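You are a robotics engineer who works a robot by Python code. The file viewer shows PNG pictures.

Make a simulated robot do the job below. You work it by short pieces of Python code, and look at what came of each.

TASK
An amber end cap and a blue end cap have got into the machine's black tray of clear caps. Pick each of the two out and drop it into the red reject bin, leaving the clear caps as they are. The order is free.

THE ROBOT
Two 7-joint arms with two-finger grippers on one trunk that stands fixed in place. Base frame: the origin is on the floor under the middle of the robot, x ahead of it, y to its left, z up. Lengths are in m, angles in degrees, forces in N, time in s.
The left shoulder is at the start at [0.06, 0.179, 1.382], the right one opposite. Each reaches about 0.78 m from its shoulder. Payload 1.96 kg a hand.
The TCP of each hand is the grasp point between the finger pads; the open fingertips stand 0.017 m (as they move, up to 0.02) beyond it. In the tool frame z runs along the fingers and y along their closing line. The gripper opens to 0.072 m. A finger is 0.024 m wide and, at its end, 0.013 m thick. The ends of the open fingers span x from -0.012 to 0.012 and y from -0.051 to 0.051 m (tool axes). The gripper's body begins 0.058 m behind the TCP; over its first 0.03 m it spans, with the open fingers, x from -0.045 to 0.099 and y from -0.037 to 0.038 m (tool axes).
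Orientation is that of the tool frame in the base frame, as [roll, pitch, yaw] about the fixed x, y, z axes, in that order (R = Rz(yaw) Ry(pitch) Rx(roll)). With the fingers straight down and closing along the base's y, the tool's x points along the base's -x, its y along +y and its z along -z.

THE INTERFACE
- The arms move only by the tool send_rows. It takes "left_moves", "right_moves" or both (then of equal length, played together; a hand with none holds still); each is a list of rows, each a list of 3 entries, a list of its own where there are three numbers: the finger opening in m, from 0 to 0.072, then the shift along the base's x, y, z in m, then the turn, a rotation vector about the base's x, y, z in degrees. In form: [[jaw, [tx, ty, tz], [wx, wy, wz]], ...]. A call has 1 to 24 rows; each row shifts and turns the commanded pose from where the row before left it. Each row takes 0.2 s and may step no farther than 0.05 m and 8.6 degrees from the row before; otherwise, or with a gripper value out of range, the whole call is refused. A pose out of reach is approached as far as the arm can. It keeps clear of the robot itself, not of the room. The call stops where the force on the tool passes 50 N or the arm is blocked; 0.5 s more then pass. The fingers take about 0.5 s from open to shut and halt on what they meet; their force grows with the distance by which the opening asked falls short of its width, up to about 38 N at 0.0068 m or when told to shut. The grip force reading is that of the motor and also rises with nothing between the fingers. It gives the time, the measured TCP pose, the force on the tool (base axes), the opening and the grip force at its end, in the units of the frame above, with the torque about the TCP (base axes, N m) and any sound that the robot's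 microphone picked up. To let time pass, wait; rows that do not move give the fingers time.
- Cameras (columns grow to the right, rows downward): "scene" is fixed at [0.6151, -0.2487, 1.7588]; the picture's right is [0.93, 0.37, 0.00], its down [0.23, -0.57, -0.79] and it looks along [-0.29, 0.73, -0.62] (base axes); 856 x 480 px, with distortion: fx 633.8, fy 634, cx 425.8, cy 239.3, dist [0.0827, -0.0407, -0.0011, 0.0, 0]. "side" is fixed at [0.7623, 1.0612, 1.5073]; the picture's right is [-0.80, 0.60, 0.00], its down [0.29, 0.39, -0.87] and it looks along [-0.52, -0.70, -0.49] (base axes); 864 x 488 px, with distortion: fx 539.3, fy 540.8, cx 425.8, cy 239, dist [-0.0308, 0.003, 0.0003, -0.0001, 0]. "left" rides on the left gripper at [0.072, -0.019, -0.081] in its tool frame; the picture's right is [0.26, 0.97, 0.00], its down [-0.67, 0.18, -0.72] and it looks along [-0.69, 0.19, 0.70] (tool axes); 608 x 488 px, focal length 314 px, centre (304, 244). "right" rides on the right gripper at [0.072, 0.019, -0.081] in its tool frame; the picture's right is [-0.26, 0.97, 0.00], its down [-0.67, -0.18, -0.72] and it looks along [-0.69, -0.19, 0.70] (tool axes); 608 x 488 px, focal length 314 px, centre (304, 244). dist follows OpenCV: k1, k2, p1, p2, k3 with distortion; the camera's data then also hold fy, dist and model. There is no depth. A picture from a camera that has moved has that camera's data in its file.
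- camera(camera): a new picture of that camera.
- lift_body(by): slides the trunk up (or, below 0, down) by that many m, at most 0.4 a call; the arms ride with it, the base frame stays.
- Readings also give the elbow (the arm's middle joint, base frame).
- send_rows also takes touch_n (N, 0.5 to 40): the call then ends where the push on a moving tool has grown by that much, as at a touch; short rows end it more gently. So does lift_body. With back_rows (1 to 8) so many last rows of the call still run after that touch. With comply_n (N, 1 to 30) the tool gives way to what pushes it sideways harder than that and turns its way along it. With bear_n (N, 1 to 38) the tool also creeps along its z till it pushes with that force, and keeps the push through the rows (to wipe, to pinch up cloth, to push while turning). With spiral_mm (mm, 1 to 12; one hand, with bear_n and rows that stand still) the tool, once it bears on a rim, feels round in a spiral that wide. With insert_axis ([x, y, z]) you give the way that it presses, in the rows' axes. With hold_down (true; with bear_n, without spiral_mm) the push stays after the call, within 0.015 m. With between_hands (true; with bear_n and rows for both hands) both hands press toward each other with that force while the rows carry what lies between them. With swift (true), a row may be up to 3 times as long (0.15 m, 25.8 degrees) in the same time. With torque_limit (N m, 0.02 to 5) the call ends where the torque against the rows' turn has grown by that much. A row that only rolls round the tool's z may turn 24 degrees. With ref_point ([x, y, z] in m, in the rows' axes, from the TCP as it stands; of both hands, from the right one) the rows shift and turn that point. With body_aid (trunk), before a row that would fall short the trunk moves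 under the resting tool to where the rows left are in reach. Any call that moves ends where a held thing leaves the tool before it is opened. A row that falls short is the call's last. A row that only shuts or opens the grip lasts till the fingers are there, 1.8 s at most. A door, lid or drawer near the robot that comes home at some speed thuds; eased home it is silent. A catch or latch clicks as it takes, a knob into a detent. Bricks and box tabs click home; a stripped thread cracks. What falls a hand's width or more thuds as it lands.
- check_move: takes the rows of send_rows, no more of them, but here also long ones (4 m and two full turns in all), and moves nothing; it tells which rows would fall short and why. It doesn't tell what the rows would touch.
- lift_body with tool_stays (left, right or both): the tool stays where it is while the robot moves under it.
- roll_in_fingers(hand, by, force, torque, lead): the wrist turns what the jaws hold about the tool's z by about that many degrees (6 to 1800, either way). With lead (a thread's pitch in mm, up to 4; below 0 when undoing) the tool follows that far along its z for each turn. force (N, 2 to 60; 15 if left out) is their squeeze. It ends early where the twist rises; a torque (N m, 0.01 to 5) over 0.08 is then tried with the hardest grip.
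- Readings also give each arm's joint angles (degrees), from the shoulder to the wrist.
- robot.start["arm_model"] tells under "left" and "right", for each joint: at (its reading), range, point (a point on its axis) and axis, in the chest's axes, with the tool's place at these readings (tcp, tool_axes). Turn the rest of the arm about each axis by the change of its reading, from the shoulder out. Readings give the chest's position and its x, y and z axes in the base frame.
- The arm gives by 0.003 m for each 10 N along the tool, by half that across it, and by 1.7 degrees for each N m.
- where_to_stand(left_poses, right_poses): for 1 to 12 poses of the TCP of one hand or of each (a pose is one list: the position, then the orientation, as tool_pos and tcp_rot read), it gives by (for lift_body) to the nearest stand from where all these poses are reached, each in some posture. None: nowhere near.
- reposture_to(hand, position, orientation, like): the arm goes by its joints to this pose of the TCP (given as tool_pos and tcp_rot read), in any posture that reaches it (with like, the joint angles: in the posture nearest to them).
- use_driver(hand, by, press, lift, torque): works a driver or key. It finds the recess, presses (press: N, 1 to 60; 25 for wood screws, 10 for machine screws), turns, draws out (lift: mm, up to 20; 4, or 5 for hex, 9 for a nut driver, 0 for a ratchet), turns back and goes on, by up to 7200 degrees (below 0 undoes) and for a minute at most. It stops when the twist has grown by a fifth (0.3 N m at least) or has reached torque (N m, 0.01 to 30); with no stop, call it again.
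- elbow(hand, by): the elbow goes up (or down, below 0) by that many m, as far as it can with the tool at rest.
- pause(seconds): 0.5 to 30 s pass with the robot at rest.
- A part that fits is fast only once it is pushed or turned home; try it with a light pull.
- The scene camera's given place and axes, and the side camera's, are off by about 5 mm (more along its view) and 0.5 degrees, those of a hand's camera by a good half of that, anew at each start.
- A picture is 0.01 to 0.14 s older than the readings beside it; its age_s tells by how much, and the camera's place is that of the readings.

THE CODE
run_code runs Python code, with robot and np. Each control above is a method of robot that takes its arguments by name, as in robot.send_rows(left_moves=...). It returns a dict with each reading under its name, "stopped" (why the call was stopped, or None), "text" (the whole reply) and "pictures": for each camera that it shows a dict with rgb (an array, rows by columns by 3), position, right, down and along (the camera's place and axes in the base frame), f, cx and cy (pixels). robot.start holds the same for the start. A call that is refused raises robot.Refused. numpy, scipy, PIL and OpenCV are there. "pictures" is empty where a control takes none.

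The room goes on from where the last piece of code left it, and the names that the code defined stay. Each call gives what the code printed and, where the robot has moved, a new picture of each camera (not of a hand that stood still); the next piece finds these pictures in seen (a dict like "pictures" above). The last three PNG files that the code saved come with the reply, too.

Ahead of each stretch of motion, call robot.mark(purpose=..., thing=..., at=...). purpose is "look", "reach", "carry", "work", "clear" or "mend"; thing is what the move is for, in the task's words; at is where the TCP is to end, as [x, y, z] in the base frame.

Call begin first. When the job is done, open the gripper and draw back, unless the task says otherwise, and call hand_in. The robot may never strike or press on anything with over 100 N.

Request:
begin()

```text
The code runs in /workdir/runs/start0.
clock: 0.0
left_tool_pos: [0.0675, 0.5275, 1.2691]
left_tcp_rot: [180.0, -0.1, 179.9]
left_force: [-0.5, -0.3, -0.5]
left_wrist_torque: [0.03, -0.01, -0.01]
left_width: 0.0721
left_finger_force: 0.0
left_joint angles: [89.6, 11.8, 0.8, 119.6, -0.2, 48.6, -88.6]
left_elbow: [0.0625, 0.2685, 1.6364]
right_tool_pos: [0.2747, 0.0444, 1.3147]
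right_tcp_rot: [179.9, 0.2, -179.9]
right_force: [0.1, -0.7, -0.3]
right_wrist_torque: [-0.03, 0.03, 0.02]
right_width: 0.072
right_finger_force: 0.0
right_joint angles: [-39.0, -1.1, 6.7, 125.8, 0.2, 55.0, 45.6]
right_elbow: [0.0783, -0.1592, 1.6534]
trunk travel left (down, up): [-0.927, 0.063]
chest position: [0.0008, 0.0016, 1.3814]
chest axes: [[1.0, 0.0, -0.0001], [0.0, 1.0, -0.0014], [0.0001, 0.0014, 1.0]]
at 0 s; pictures: scene, right, left, side
```

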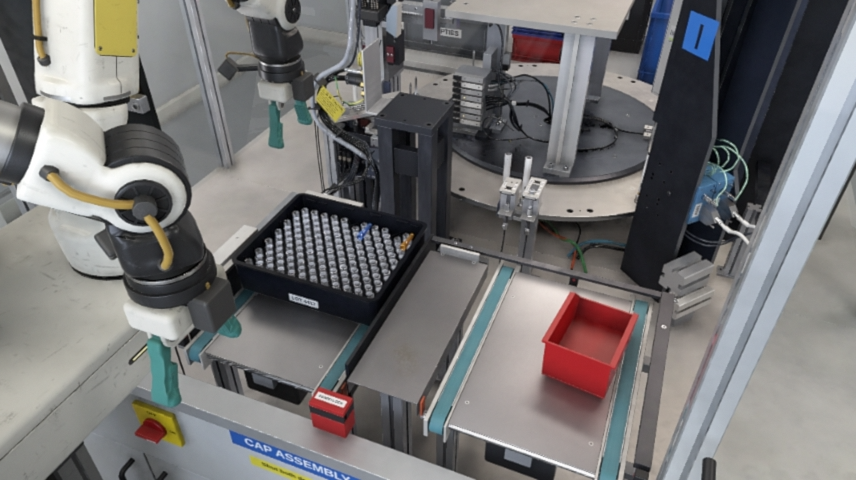

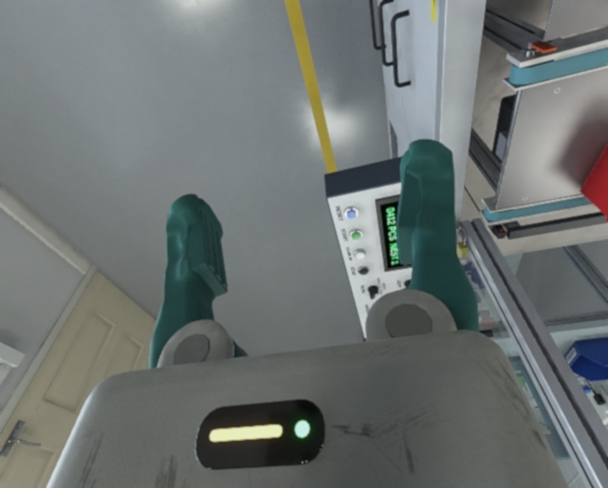

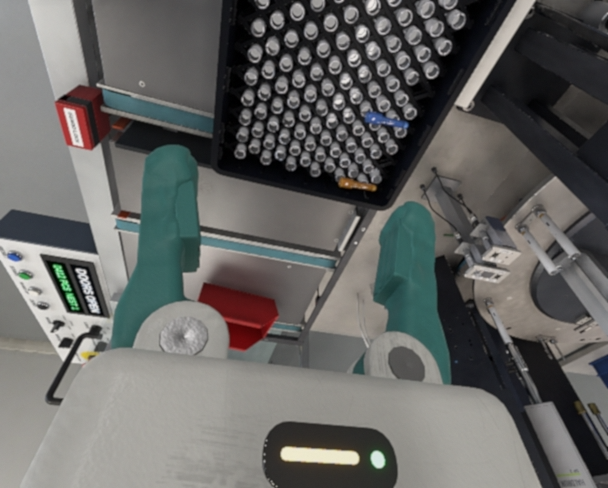

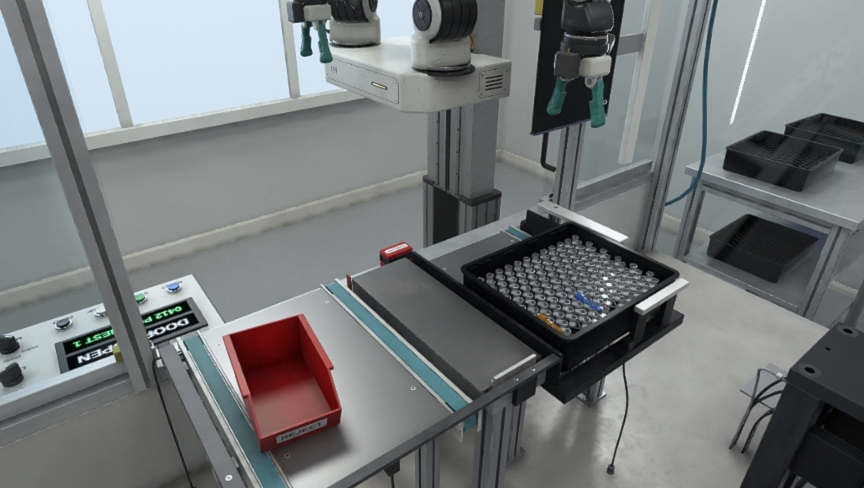

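```python
from PIL import Image
import cv2
P = robot.start['pictures']
for k,v in P.items():
    print(k, {a:(b if a!='rgb' else b.shape) for a,b in v.items()})
print({k:v for k,v in robot.start.items() if k not in('pictures','text')})
def crop(p, x0,y0,x1,y1,s,name):
    im = Image.fromarray(p['rgb'].astype(np.uint8)).crop((x0,y0,x1,y1)).resize(((x1-x0)*s,(y1-y0)*s),Image.BICUBIC); im.save(name)
crop(P['scene'],330,200,440,280,10,'a.png')
crop(P['side'],520,270,630,350,10,'b.png')
crop(P['left'],315,95,425,205,9,'c.png')
```

```text
scene {'position': array([ 0.6151, -0.2487,  1.7588]), 'right': array([0.9271, 0.3749, 0.    ]), 'down': array([ 0.2321, -0.5741, -0.7852]), 'along': array([-0.2943,  0.7279, -0.6193]), 'f': 633.8, 'cx': 425.8, 'cy': 239.3, 'fy': 634.0, 'dist': array([ 0.0827, -0.0407, -0.0011,  0.    ,  0.    ]), 'model': 'radial', 'age_s': 0.019, 'rgb': (480, 856, 3)}
right {'position': array([0.2019, 0.0643, 1.3943]), 'right': array([0.2612, 0.9653, 0.0032]), 'down': array([ 0.6717, -0.1842,  0.7176]), 'along': array([ 0.6933, -0.1851, -0.6964]), 'f': 314.4, 'cx': 304.0, 'cy': 244.0, 'age_s': 0.02, 'rgb': (488, 608, 3)}
left {'position': array([-0.0059,  0.5076,  1.3498]), 'right': array([-0.262 ,  0.9651, -0.0017]), 'down': array([0.6733, 0.1841, 0.716 ]), 'along': array([ 0.6913,  0.1865, -0.6981]), 'f': 314.4, 'cx': 304.0, 'cy': 244.0, 'age_s': 0.029, 'rgb': (488, 608, 3)}
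side {'position': array([0.7623, 1.0612, 1.5073]), 'right': array([-0.8032,  0.5958,  0.    ]), 'down': array([ 0.2893,  0.39  , -0.8742]), 'along': array([-0.5208, -0.7021, -0.4856]), 'f': 539.3, 'cx': 425.8, 'cy': 239.0, 'fy': 540.8, 'dist': array([-0.0308,  0.003 ,  0.0003, -0.0001,  0.    ]), 'model': 'radial', 'age_s': 0.039, 'rgb': (488, 864, 3)}
{'stopped': None, 'clock': 0.0, 'left_tool_pos': [0.0675, 0.5275, 1.2691], 'left_tcp_rot': [180.0, -0.1, 179.9], 'left_force': [-0.5, -0.3, -0.5], 'left_wrist_torque': [0.03, -0.01, -0.01], 'left_width': 0.0721, 'left_finger_force': 0.0, 'left_joint angles': [89.6, 11.8, 0.8, 119.6, -0.2, 48.6, -88.6], 'left_elbow': [0.0625, 0.2685, 1.6364], 'right_tool_pos': [0.2747, 0.0444, 1.3147], 'right_tcp_rot': [179.9, 0.2, -179.9], 'right_force': [0.1, -0.7, -0.3], 'right_wrist_torque': [-0.03, 0.03, 0.02], 'right_width': 0.072, 'right_finger_force': 0.0, 'right_joint angles': [-39.0, -1.1, 6.7, 125.8, 0.2, 55.0, 45.6], 'right_elbow': [0.0783, -0.1592, 1.6534], 'trunk travel left (down, up)': [-0.927, 0.063], 'chest position': [0.0008, 0.0016, 1.3814], 'chest axes': [[1.0, 0.0, -0.0001], [0.0, 1.0, -0.0014], [0.0001, 0.0014, 1.0]], 'arm_model': {'left': {'at': [89.57, 11.82, 0.82, 119.56, -0.23, 48.6, -88.62], 'range': [[-129.0, 129.0], [-18.0, 155.0], [-147.0, 147.0], [2.0, 147.0], [-164.0, 164.0], [-115.0, 55.0], [-172.0, 172.0]], 'point': [[0.0599, 0.1768, -0.0994], [0.0598, 0.1766, 0.0006], [0.06, 0.1931, 0.0799], [0.061, 0.2653, 0.2579], [0.0632, 0.3634, 0.2178], [0.0671, 0.5233, 0.0773], [0.0671, 0.5234, 0.0073]], 'axis': [[-0.0001, -0.0014, 1.0], [-1.0, 0.0075, -0.0001], [-0.0014, -0.2034, -0.9791], [-0.9998, 0.0215, -0.003], [-0.0181, -0.7511, 0.6599], [-0.9997, 0.0241, 0.0], [-0.0001, -0.0019, 1.0]], 'slides': [False, False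, False, False, False, False, False], 'tcp': [0.0671, 0.5237, -0.1107], 'tool_axes': [[-1.0, 0.0001, -0.0001], [0.0001, 1.0, 0.0019], [0.0001, 0.0019, -1.0]]}, 'right': {'at': [-39.04, -1.07, 6.7, 125.81, 0.15, 54.98, 45.64], 'range': [[-129.0, 129.0], [-18.0, 155.0], [-147.0, 147.0], [2.0, 147.0], [-164.0, 164.0], [-115.0, 55.0], [-172.0, 172.0]], 'point': [[0.0599, -0.1803, -0.0999], [0.0598, -0.1805, 0.0001], [0.0587, -0.1816, 0.0811], [0.08, -0.1593, 0.2707], [0.1513, -0.0862, 0.2421], [0.2736, 0.039, 0.121], [0.2738, 0.0393, 0.051]], 'axis': [[0.0001, 0.0014, -1.0], [-0.6298, 0.7767, 0.001], [-0.0146, -0.0132, 0.9998], [-0.7161, 0.698, -0.0013], [0.5745, 0.5883, -0.5691], [-0.715, 0.6991, 0.0009], [0.0034, 0.0048, -1.0]], 'slides': [False, False, False, False, False, False, False], 'tcp': [0.2742, 0.0399, -0.067], 'tool_axes': [[-1.0, -0.0001, -0.0034], [-0.0001, 1.0, 0.0048], [0.0034, 0.0048, -1.0]]}}}
at 0 s; pictures: a.png, b.png, c.png
```

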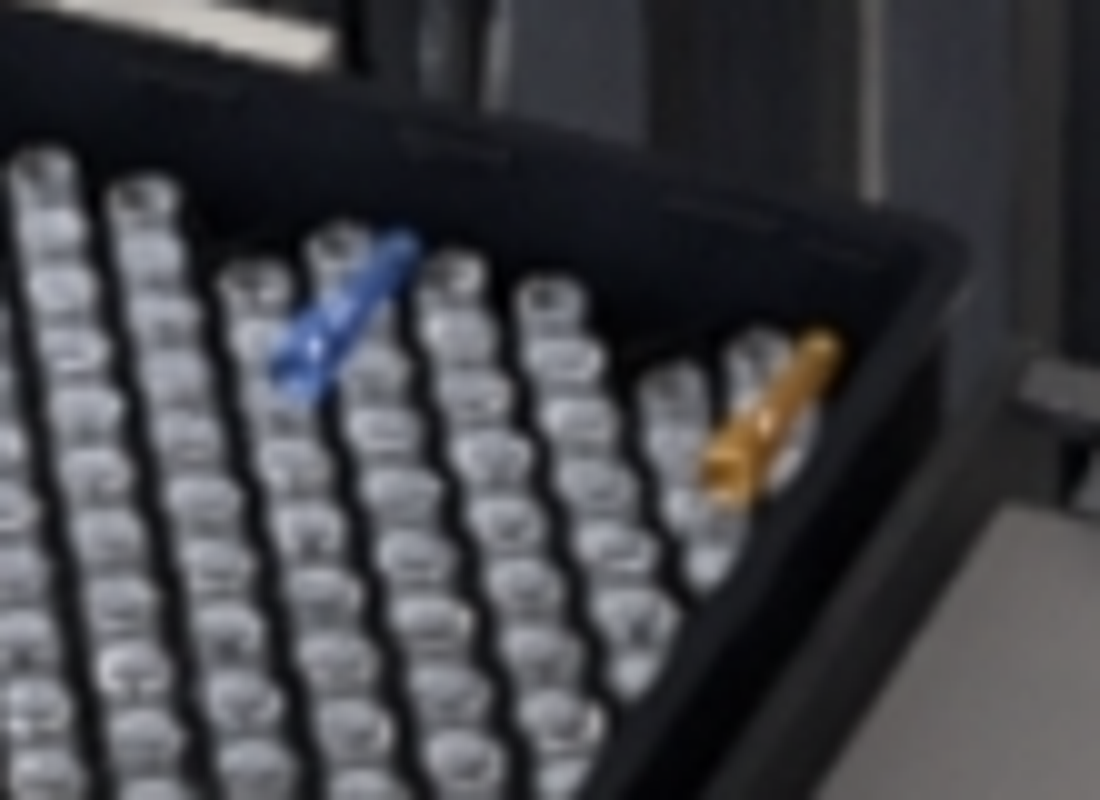

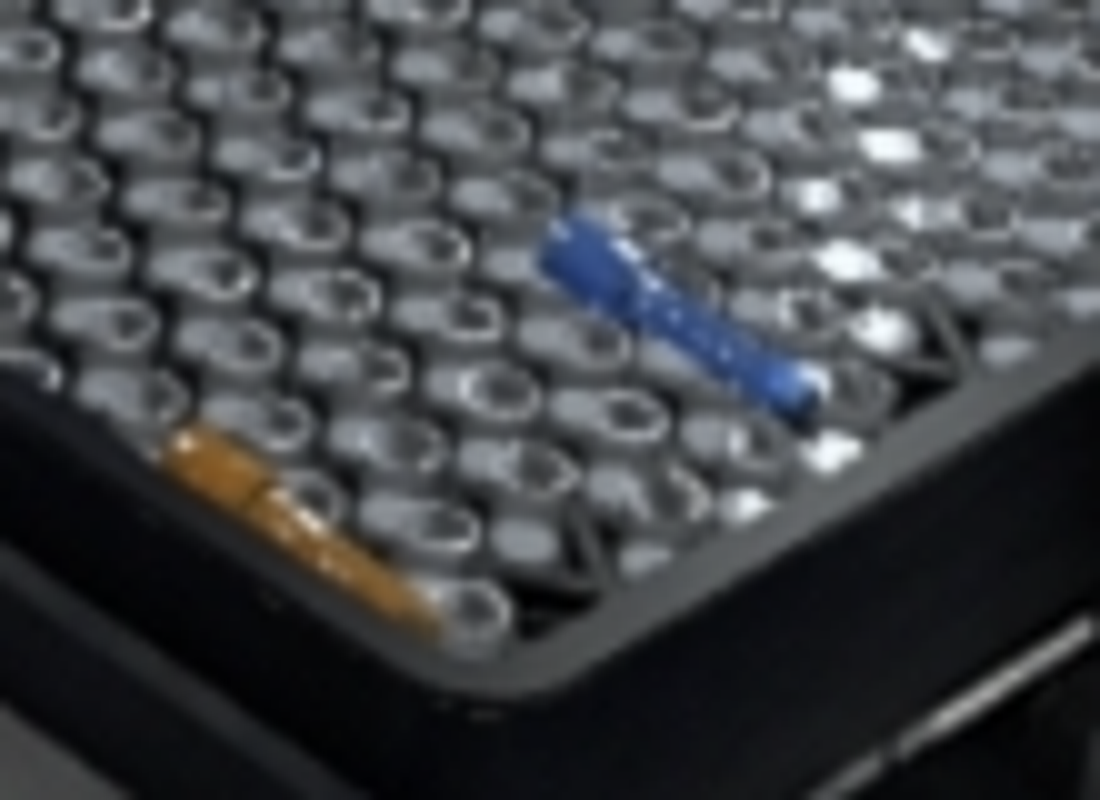

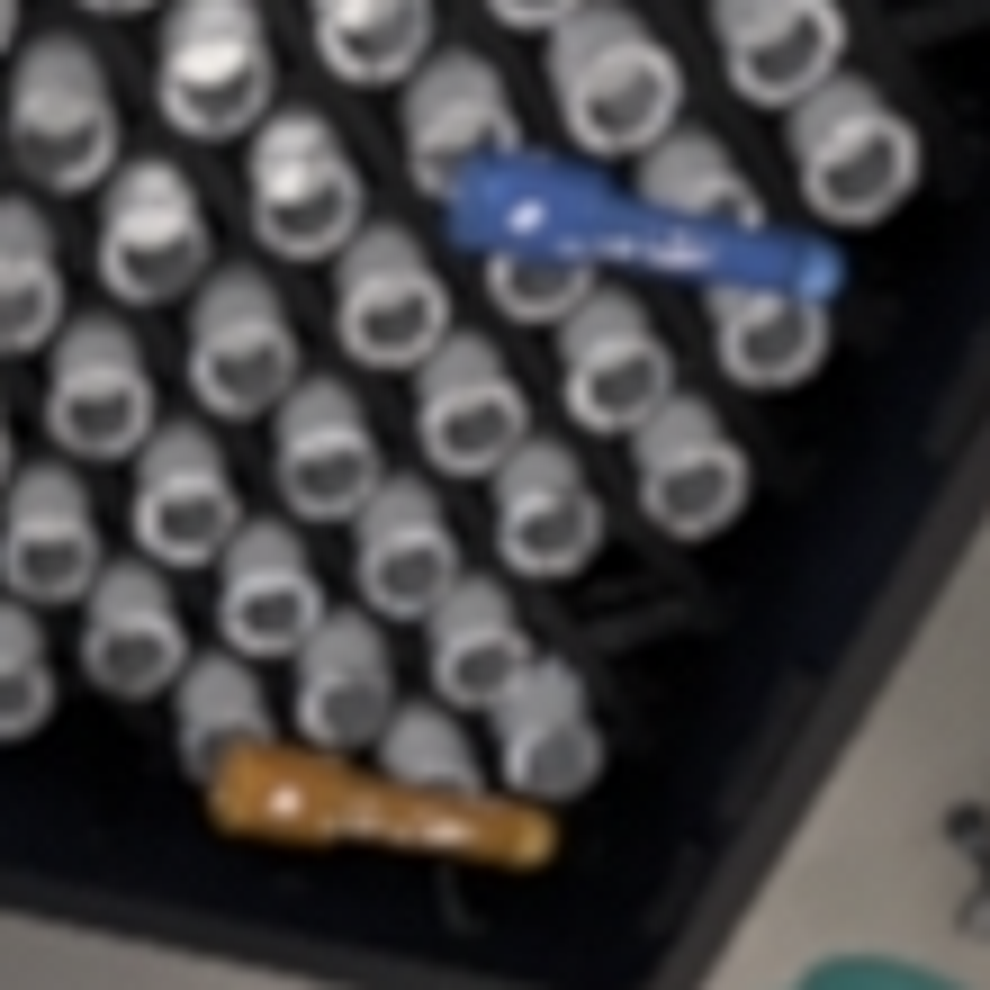

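```python
def ray(p,u,v):
    f=p['f']; fy=p.get('fy',f)
    K=np.array([[f,0,p['cx']],[0,fy,p['cy']],[0,0,1.]])
    d=np.array(p.get('dist',np.zeros(5)),float)
    xy=cv2.undistortPoints(np.array([[[u,v]]],float),K,d)[0,0]
    r=xy[0]*np.array(p['right'])+xy[1]*np.array(p['down'])+np.array(p['along'])
    return np.array(p['position'],float), r/np.linalg.norm(r)
def proj(p,X):
    X=np.atleast_2d(np.array(X,float))-np.array(p['position'])
    c=np.stack([X@np.array(p['right']),X@np.array(p['down']),X@np.array(p['along'])],1)
    f=p['f']; fy=p.get('fy',f)
    K=np.array([[f,0,p['cx']],[0,fy,p['cy']],[0,0,1.]])
    d=np.array(p.get('dist',np.zeros(5)),float)
    return cv2.projectPoints(c,np.zeros(3),np.zeros(3),K,d)[0][:,0]
def tri(obs):
    A=np.zeros((3,3));b=np.zeros(3)
    for p,(u,v) in obs:
        o,r=ray(p,u,v);M=np.eye(3)-np.outer(r,r);A+=M;b+=M@o
    X=np.linalg.solve(A,b)
    return X.round(4),[(proj(p,X)[0]-uv).round(1) for p,uv in obs]
def onz(p,u,v,z):
    o,r=ray(p,u,v); return o+r*(z-o[2])/r[2]
sc=lambda x,y:(330+x/10-.5,200+y/10-.5)
sd=lambda x,y:(520+x/10-.5,270+y/10-.5)
lf=lambda x,y:(315+x/9-.5,95+y/9-.5)
S,D,L=P['scene'],P['side'],P['left']
for n,a,b,c in [('blue head',sc(295,375),sd(560,235),lf(455,200)),('blue tip',sc(408,238),sd(812,402),lf(842,272)),
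                ('amber head',sc(725,475),sd(180,445),lf(215,785)),('amber tip',sc(828,340),sd(440,632),lf(555,838))]:
    print(n,tri([(S,a),(D,b),(L,c)]), tri([(S,a),(D,b)])[0], tri([(S,a),(L,c)])[0], tri([(D,b),(L,c)])[0])
crop(S,210,170,470,350,5,'a.png')
crop(D,440,195,700,385,5,'b.png')
crop(L,190,0,530,230,4,'c.png')
```

```text
blue head (array([0.1247, 0.6148, 0.9927]), [array([ 0.2, -1.8]), array([-1.8,  1. ]), array([ 0. , -2.2])]) [0.1224 0.6144 0.9909] [0.1262 0.6146 0.9904] [0.1249 0.6162 0.9959]
blue tip (array([0.123 , 0.6676, 0.9888]), [array([ 0. , -1.6]), array([-0.8,  1.1]), array([-1.2, -1.3])]) [0.1219 0.6665 0.9878] [0.1237 0.6694 0.9855] [0.123  0.6686 0.9916]
amber head (array([0.2165, 0.6159, 0.9928]), [array([ 0.2, -1.2]), array([-1.7,  0.4]), array([ 0.4, -1.5])]) [0.2146 0.616  0.9911] [0.2178 0.6149 0.9925] [0.2166 0.617  0.9948]
amber tip (array([0.2151, 0.6694, 0.9884]), [array([ 0.1, -1.7]), array([-1.2,  1. ]), array([-0.7, -1.5])]) [0.2136 0.6684 0.9867] [0.2164 0.67   0.9863] [0.2151 0.6707 0.9912]
at 0 s; pictures: a.png, b.png, c.png
```

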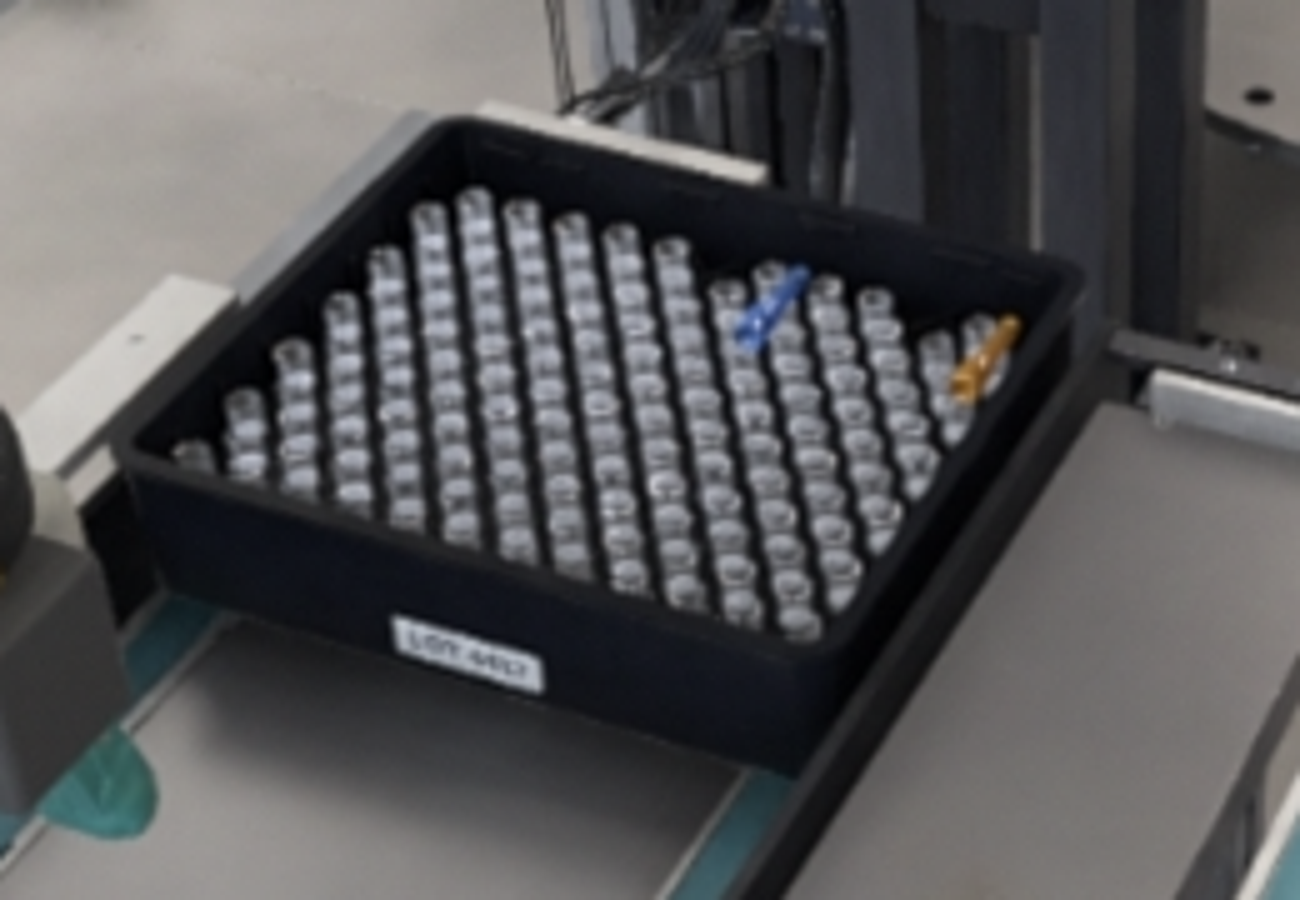

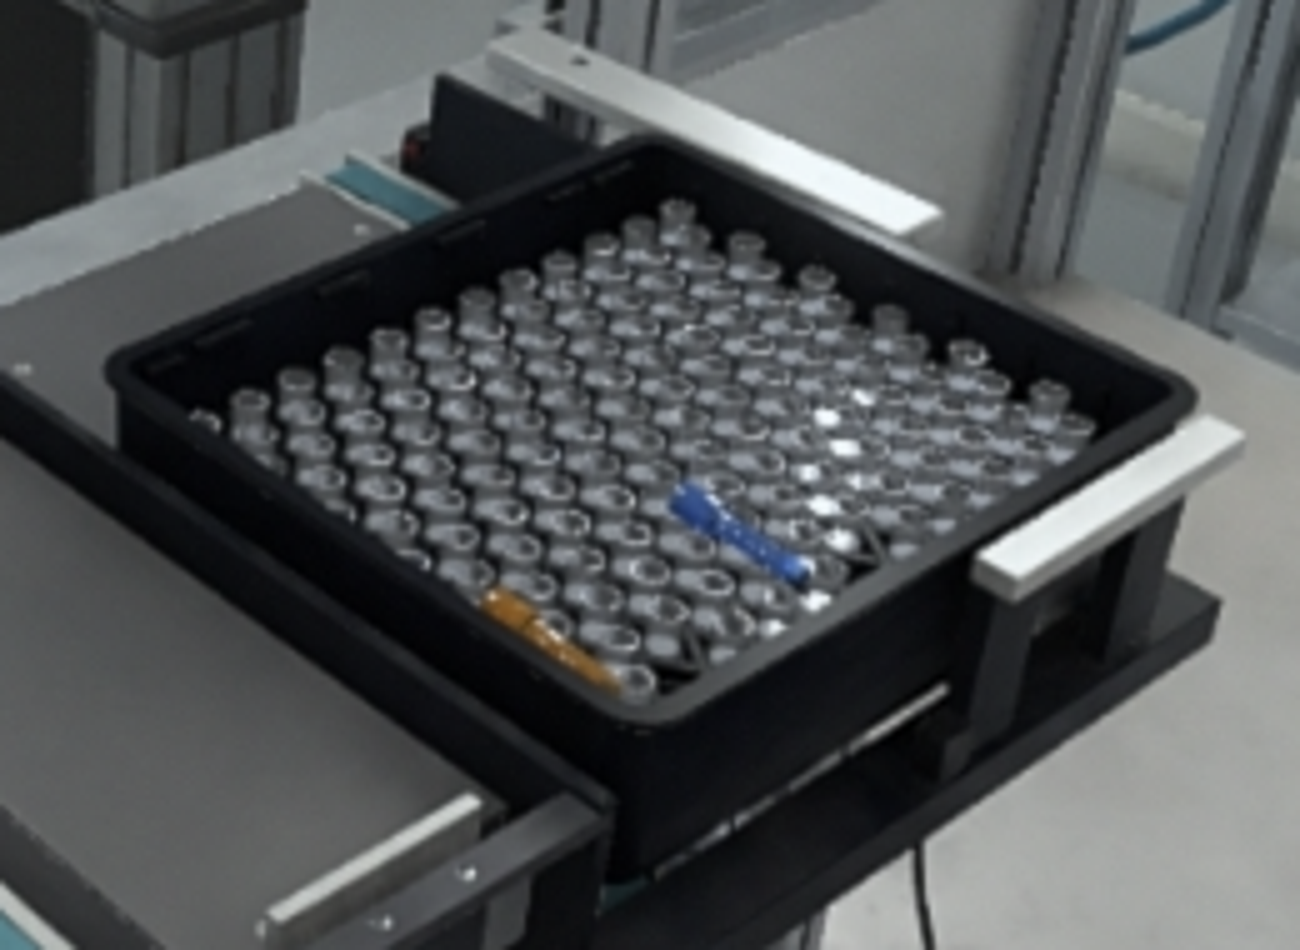

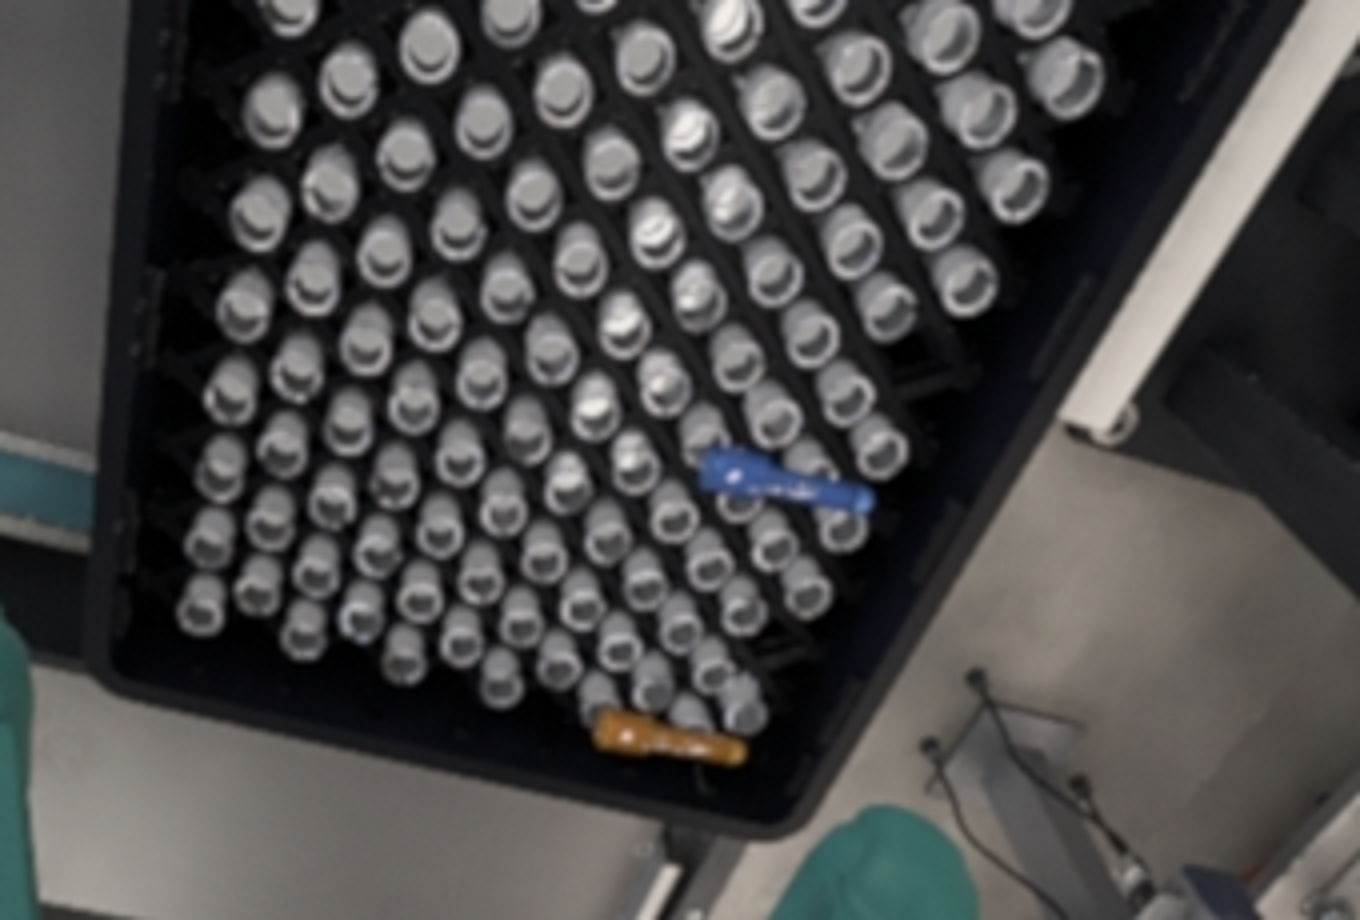

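```python
sc=lambda x,y:(210+x/5-.5,170+y/5-.5)
sd=lambda x,y:(440+x/5-.5,195+y/5-.5)
lf=lambda x,y:(190+x/4-.5,0+y/4-.5)
print('corner +x+y',tri([(S,sc(1072,272)),(D,sd(637,718)),(L,lf(785,822))]))
print('corner +x-y',tri([(S,sc(825,655)),(D,sd(115,368)),(L,lf(105,680))]))
print('corner -x-y',tri([(S,sc(122,445)),(D,sd(655,138))]))
print('corner -x+y',tri([(S,sc(462,118)),(D,sd(1188,395))]))
print('cap corner',tri([(S,sc(800,622)),(D,sd(200,420)),(L,lf(201,613))]))
print('cap far corner',tri([(S,sc(980,325)),(D,sd(635,680)),(L,lf(745,713))]))
print('cap -x-y',tri([(S,sc(192,453)),(D,sd(679,209))]))
crop(S,520,275,660,410,8,'a.png')
crop(D,205,300,355,460,7,'b.png')
def gam(p,x0,y0,x1,y1,s,name,g=0.45):
    a=(255*(p['rgb']/255.)**g).astype(np.uint8)
    Image.fromarray(a).crop((x0,y0,x1,y1)).resize(((x1-x0)*s,(y1-y0)*s),Image.BICUBIC).save(name)
gam(L,290,110,430,225,9,'c.png')
```

```text
corner +x+y (array([0.232 , 0.6899, 1.0008]), [array([ 0.2, -0.9]), array([-0.5,  0.4]), array([-0.5, -0.9])])
corner +x-y (array([0.2351, 0.4549, 1.0019]), [array([-0.1, -1.9]), array([-1.2,  1.1]), array([-1. , -1.4])])
corner -x-y (array([-0.0519,  0.4548,  1.0045]), [array([-0.7, -1. ]), array([-0.8,  0.9])])
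corner -x+y (array([-0.0505,  0.692 ,  1.0026]), [array([-0.8, -1.4]), array([-1.3,  1.5])])
cap corner (array([0.2137, 0.4799, 0.9861]), [array([ 0.6, -0.9]), array([-0. ,  0.6]), array([-1.4, -1.1])])
cap far corner (array([0.2026, 0.6648, 0.9844]), [array([ 0.3, -1.3]), array([-1.4,  0.6]), array([-0. , -1.5])])
cap -x-y (array([-0.042 ,  0.4786,  0.9853]), [array([-0.7, -1. ]), array([-0.8,  0.9])])
at 0 s; pictures: a.png, b.png, c.png
```

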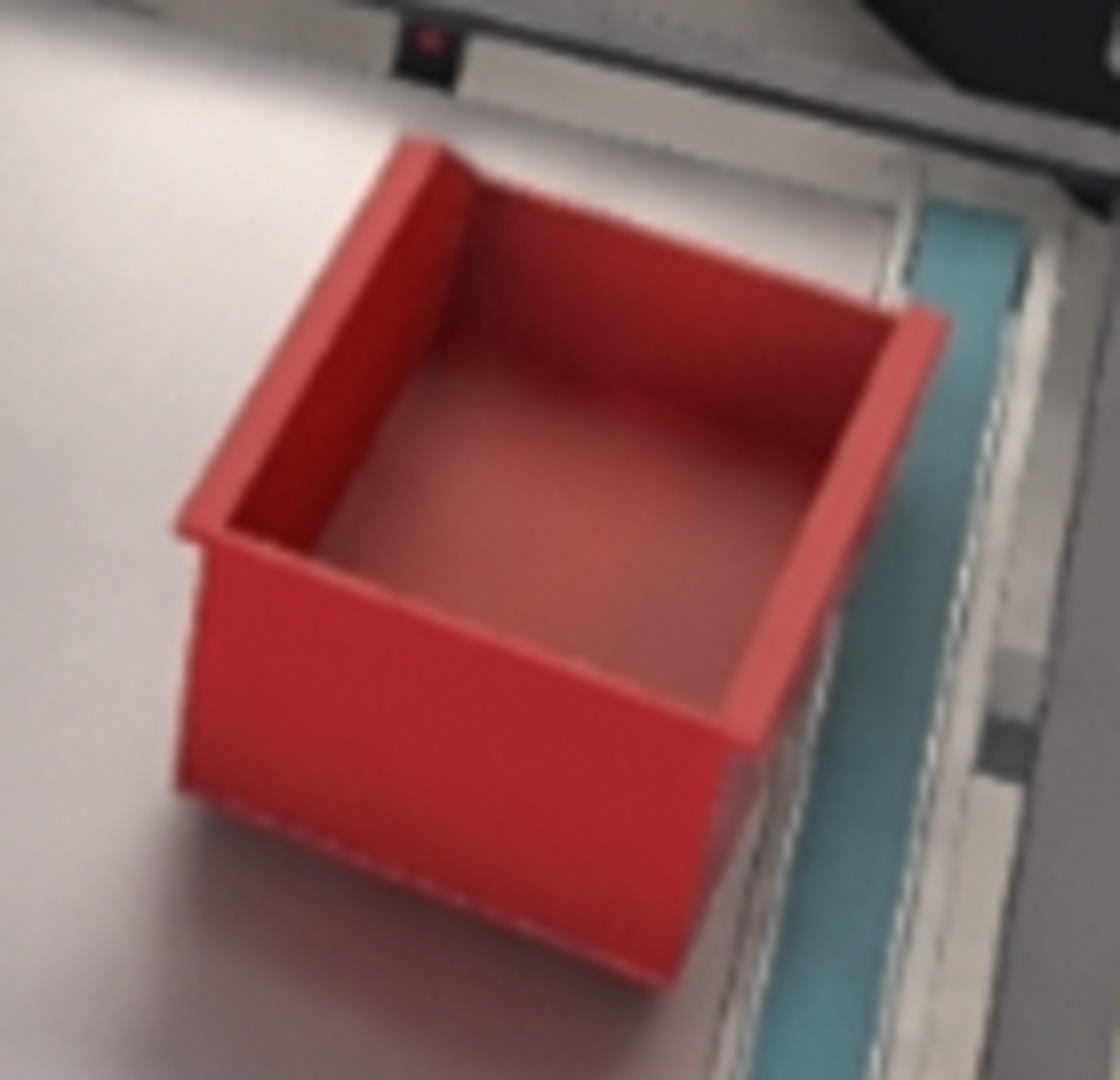

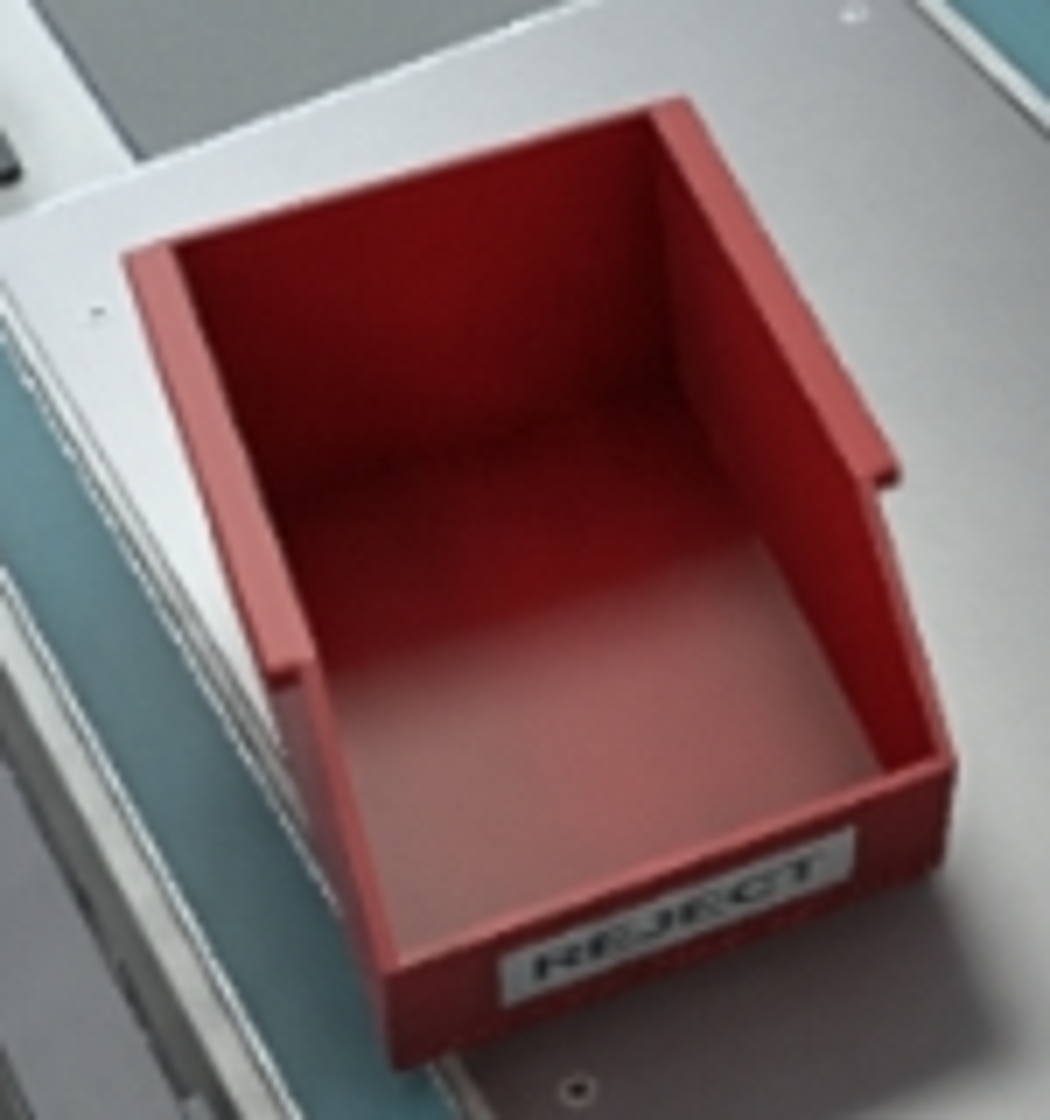

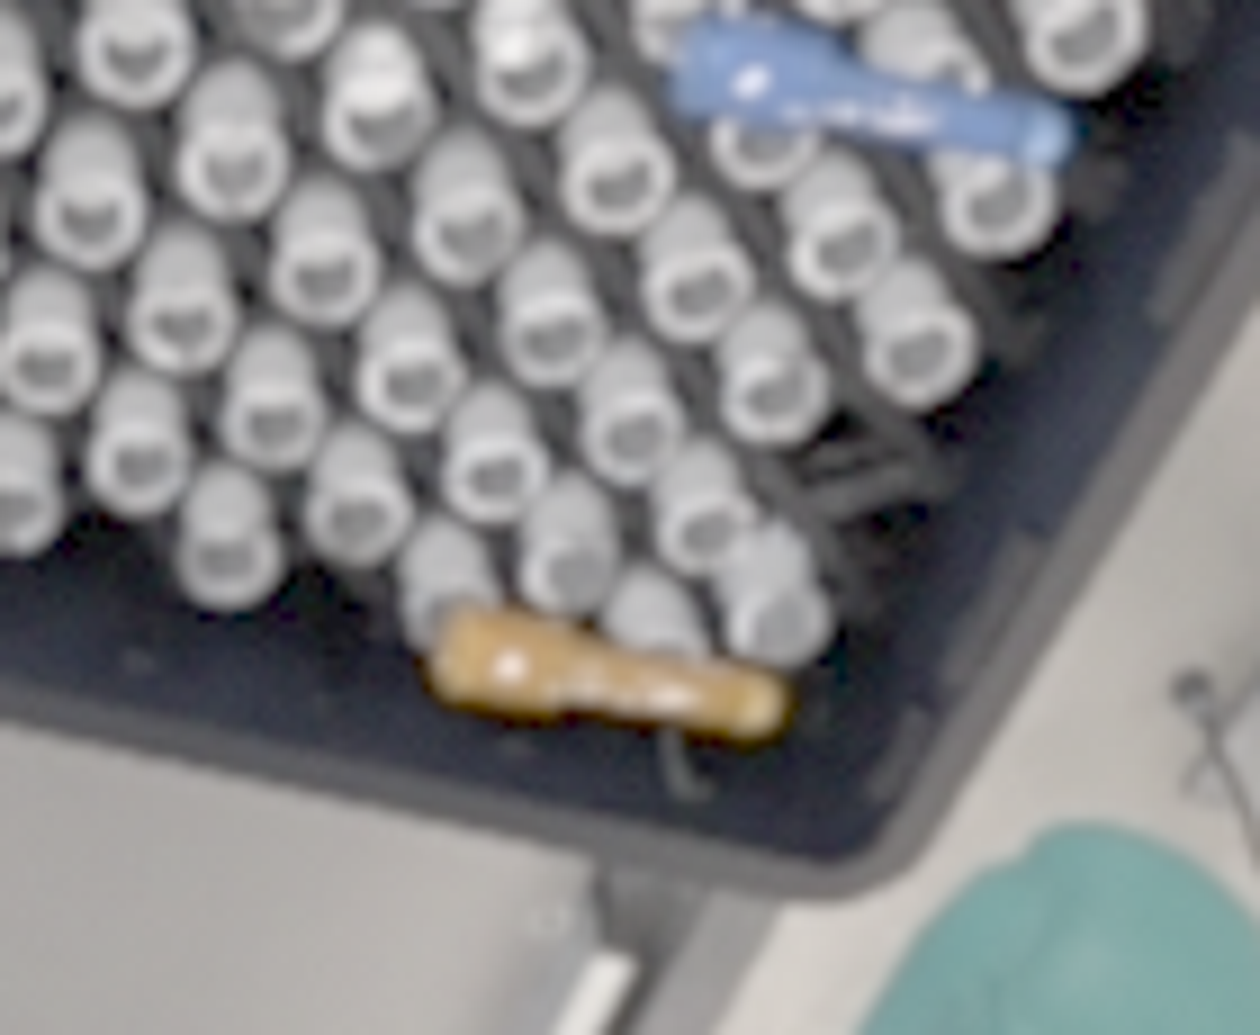

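```python
sc=lambda x,y:(520+x/8-.5,275+y/8-.5)
sd=lambda x,y:(205+x/7-.5,300+y/7-.5)
for n,a,b in [('-x-y top',(176,527),(688,97)),('+x-y top',(760,745),(123,257)),('-x+y top',(405,138),(900,470)),('+x+y top',(950,318),(268,670))]:
    print(n,tri([(S,sc(*a)),(D,sd(*b))]))
print('front -x', tri([(S,sc(478,175)),(D,sd(952,755))]))
for z in (0.92,0.93,0.94,0.95):
    print(z, onz(S,*sc(178,792),z).round(3), onz(S,*sc(672,988),z).round(3), onz(D,*sd(392,1070),z).round(3), onz(D,*sd(940,870),z).round(3))
lf=lambda x,y:(290+x/9-.5,110+y/9-.5)
for n,uv,z in [('in',(0,680),1.001),('out',(0,718),1.001),('in',(600,818),1.001),('out',(585,857),1.001),('in',(800,862),1.001),('y in',(890,830),1.001),('y in',(1200,350),1.001),('y out',(1250,365),1.001),
   ('amber head',(437,655),.9915),('amber tip',(788,705),.989),('amber head side',(500,606),.9915),('amber head side',(490,712),.9915),
   ('blue head',(675,62),.9915),('blue tip',(1072,135),.989),('b side',(745,15),.9915),('b side',(730,122),.9915),('b side',(1000,95),.9915),('b side',(985,160),.9915),
   ('cap',(228,565),.985),('cap',(778,625),.985),('cap',(570,570),.985),('cap',(358,520),.985),('cap',(140,470),.985),('cap',(918,355),.985),('cap',(773,395),.985)]:
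    print(n,onz(L,*lf(*uv),z).round(4))
crop(L,100,120,480,400,3,'a.png')
crop(D,530,20,640,140,9,'b.png')
crop(S,100,260,260,420,7,'c.png')
```

```text
-x-y top (array([0.5278, 0.4424, 1.0293]), [array([-0.,  0.]), array([-0.1,  0. ])])
+x-y top (array([0.6403, 0.4277, 1.0321]), [array([0.8, 0.4]), array([ 0.8, -0.3])])
-x+y top (array([0.5455, 0.5686, 1.0286]), [array([-0.1, -0. ]), array([-0.2,  0.1])])
+x+y top (array([0.6573, 0.5527, 1.0325]), [array([0.4, 0.2]), array([ 0.5, -0.2])])
front -x (array([0.5581, 0.6035, 0.9927]), [array([-0.6, -0.3]), array([-0.9,  0.5])])
0.92 [0.533 0.473 0.92 ] [0.636 0.462 0.92 ] [0.651 0.546 0.92 ] [0.544 0.564 0.92 ]
0.93 [0.534 0.465 0.93 ] [0.636 0.453 0.93 ] [0.653 0.555 0.93 ] [0.548 0.573 0.93 ]
0.94 [0.535 0.456 0.94 ] [0.636 0.445 0.94 ] [0.655 0.563 0.94 ] [0.552 0.581 0.94 ]
0.95 [0.536 0.447 0.95 ] [0.636 0.437 0.95 ] [0.657 0.572 0.95 ] [0.556 0.59  0.95 ]
in [0.236  0.5526 1.001 ]
out [0.2426 0.5542 1.001 ]
in [0.2365 0.648  1.001 ]
out [0.2443 0.6486 1.001 ]
in [0.2364 0.6815 1.001 ]
y in [0.2269 0.6923 1.001 ]
y in [0.1416 0.6961 1.001 ]
y out [0.1418 0.7038 1.001 ]
amber head [0.2208 0.6165 0.9915]
amber tip [0.2168 0.6726 0.989 ]
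amber head side [0.2101 0.6226 0.9915]
amber head side [0.2285 0.6278 0.9915]
blue head [0.1273 0.6154 0.9915]
blue tip [0.1235 0.6703 0.989 ]
b side [0.1194 0.6215 0.9915]
b side [0.1327 0.6254 0.9915]
b side [0.1203 0.6575 0.9915]
b side [0.1287 0.6598 0.9915]
cap [0.218  0.5829 0.985 ]
cap [0.2061 0.6667 0.985 ]
cap [0.2053 0.6326 0.985 ]
cap [0.2055 0.5992 0.985 ]
cap [0.2059 0.5659 0.985 ]
cap [0.1595 0.6668 0.985 ]
cap [0.1706 0.6497 0.985 ]
at 0 s; pictures: a.png, b.png, c.png
```

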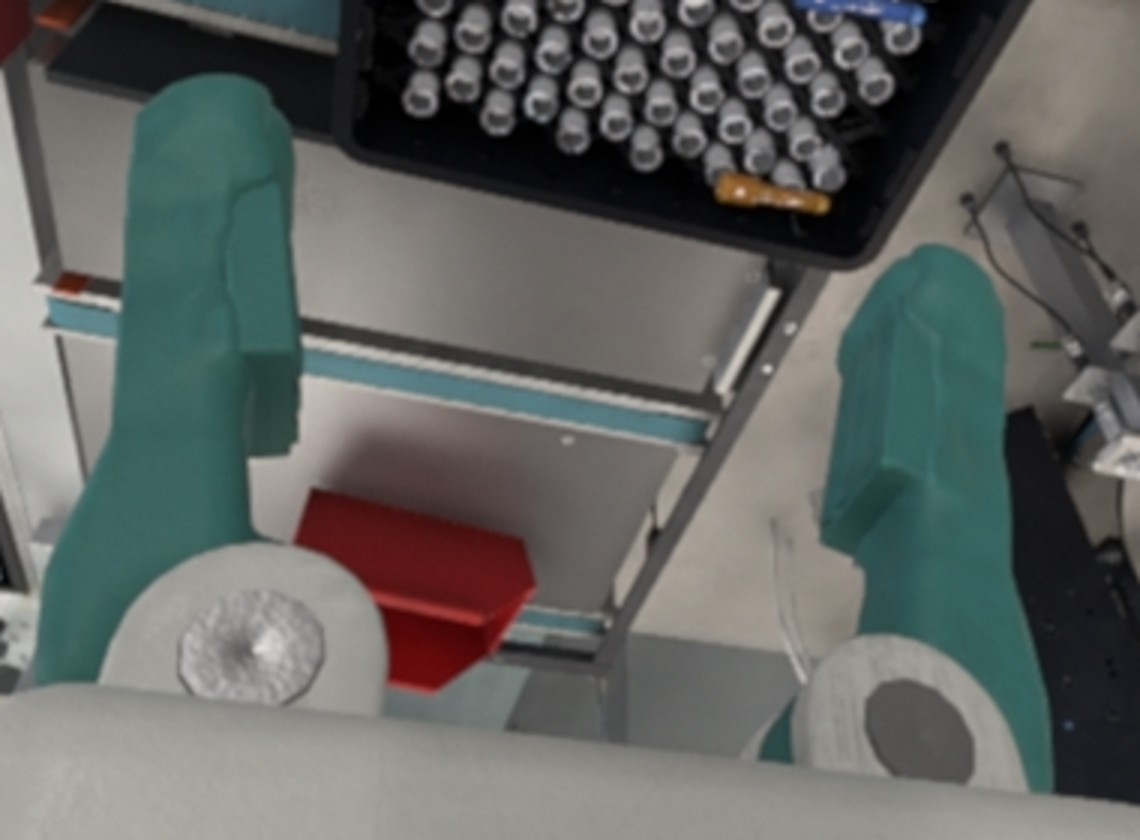

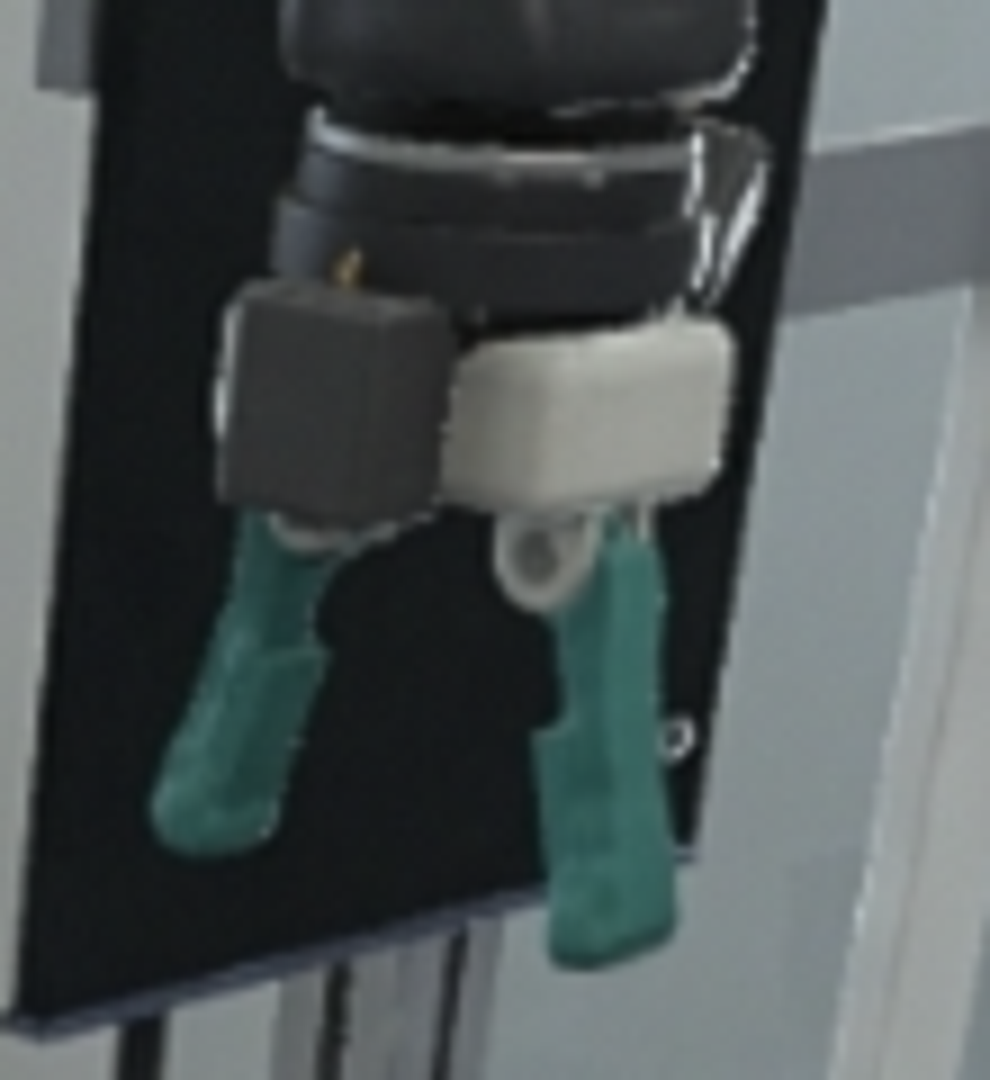

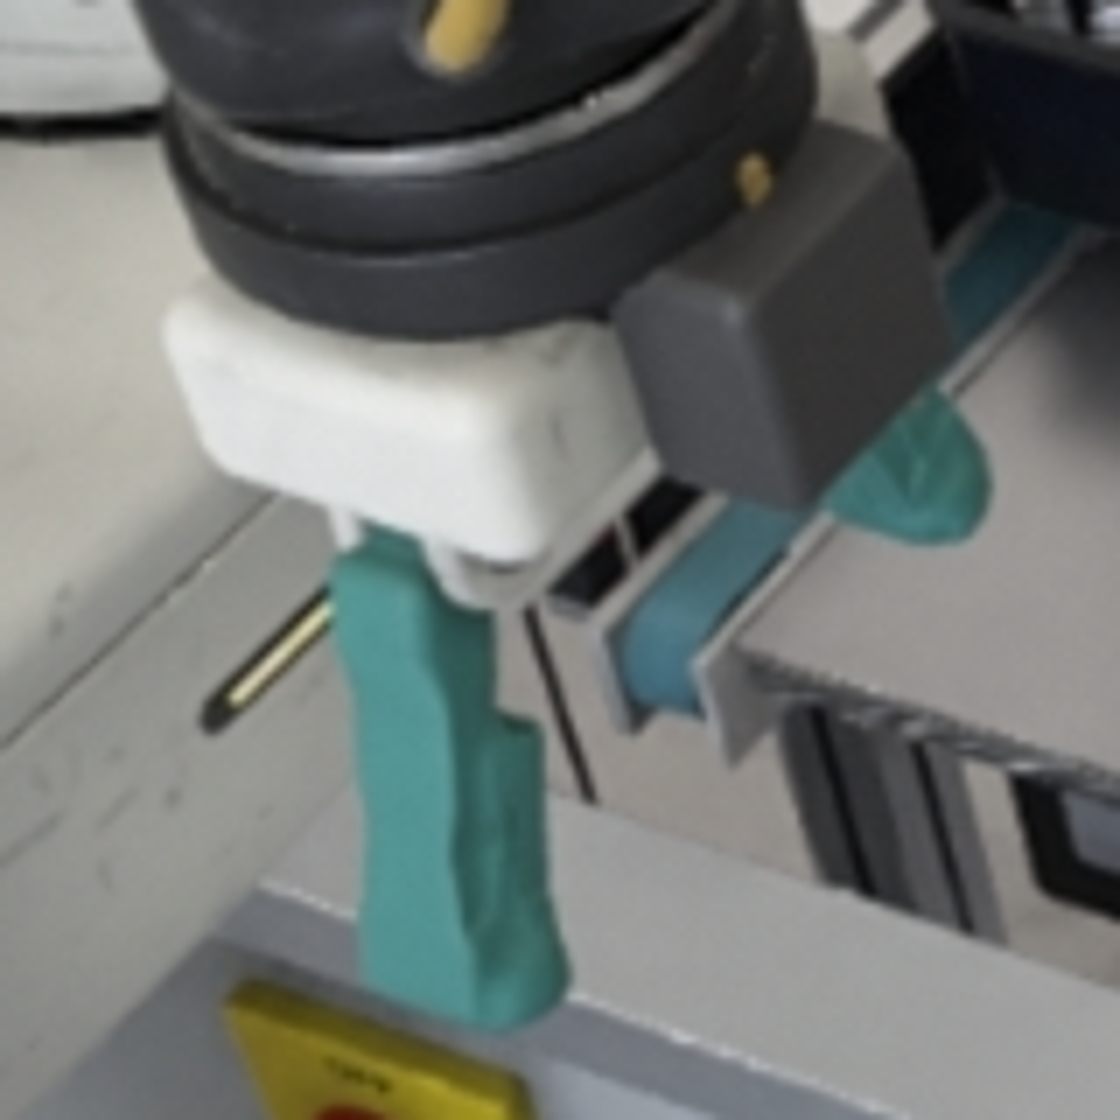

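```python
from scipy.spatial.transform import Rotation as Rot, Slerp
def RR(rpy): return Rot.from_euler('xyz',rpy,degrees=True)
Rdown=RR([180,0,-90])
print(Rdown.as_matrix().round(2))
st=robot.start
def pose(r): return np.array(r['left_tool_pos']), RR(r['left_tcp_rot'])
def longrows(p0,R0,wps):
    rows=[]
    for j,p,R in wps:
        rows.append([j,list(map(float,np.array(p)-p0)),list(map(float,(R*R0.inv()).as_rotvec(degrees=True)))]); p0=np.array(p);R0=R
    return rows
p0,R0=pose(st)
def Rbin(tilt,yaw): return Rot.from_euler('z',yaw,degrees=True)*Rot.from_euler('x',tilt,degrees=True)*Rdown
for tilt,yaw in [(20,-55),(30,-55),(35,-55),(40,-55)]:
    r=robot.check_move(left_moves=longrows(p0,R0,[(0.03,[0.124,0.625,1.07],Rdown),(0.03,[0.124,0.625,1.006],Rdown),(0.0,[0.124,0.625,1.09],Rdown),(0,[0.56,0.5,1.09],Rbin(tilt,yaw)),(0,[0.59,0.505,1.03],Rbin(tilt,yaw))]))
    print(tilt,yaw,r['text'])
print('post top', tri([(S,(434,130)),(D,(789,368))]), tri([(S,(376,119)),(D,(838,323))]))
print('fingertips', tri([(S,(275,148)),(D,(553,115))]), tri([(S,(305,124)),(D,(597,127))]))
```

```text
[[ 0. -1. -0.]
 [-1. -0. -0.]
 [ 0.  0. -1.]]
20 -55 every row is in reach
30 -55 every row is in reach
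35 -55 every row is in reach
40 -55 every row is in reach
post top (array([0.1523, 0.9369, 1.0742]), [array([-1.3, -2.6]), array([-4.3,  4.1])]) (array([0.0084, 0.9382, 1.0726]), [array([-1.1, -2.7]), array([-3.8,  3.8])])
fingertips (array([0.065 , 0.4765, 1.2506]), [array([-0.4, -0.9]), array([-0.5,  0.8])]) (array([0.0658, 0.5657, 1.2511]), [array([-0.8, -1.9]), array([-1.3,  1.9])])
at 0 s; pictures: scene, side
```

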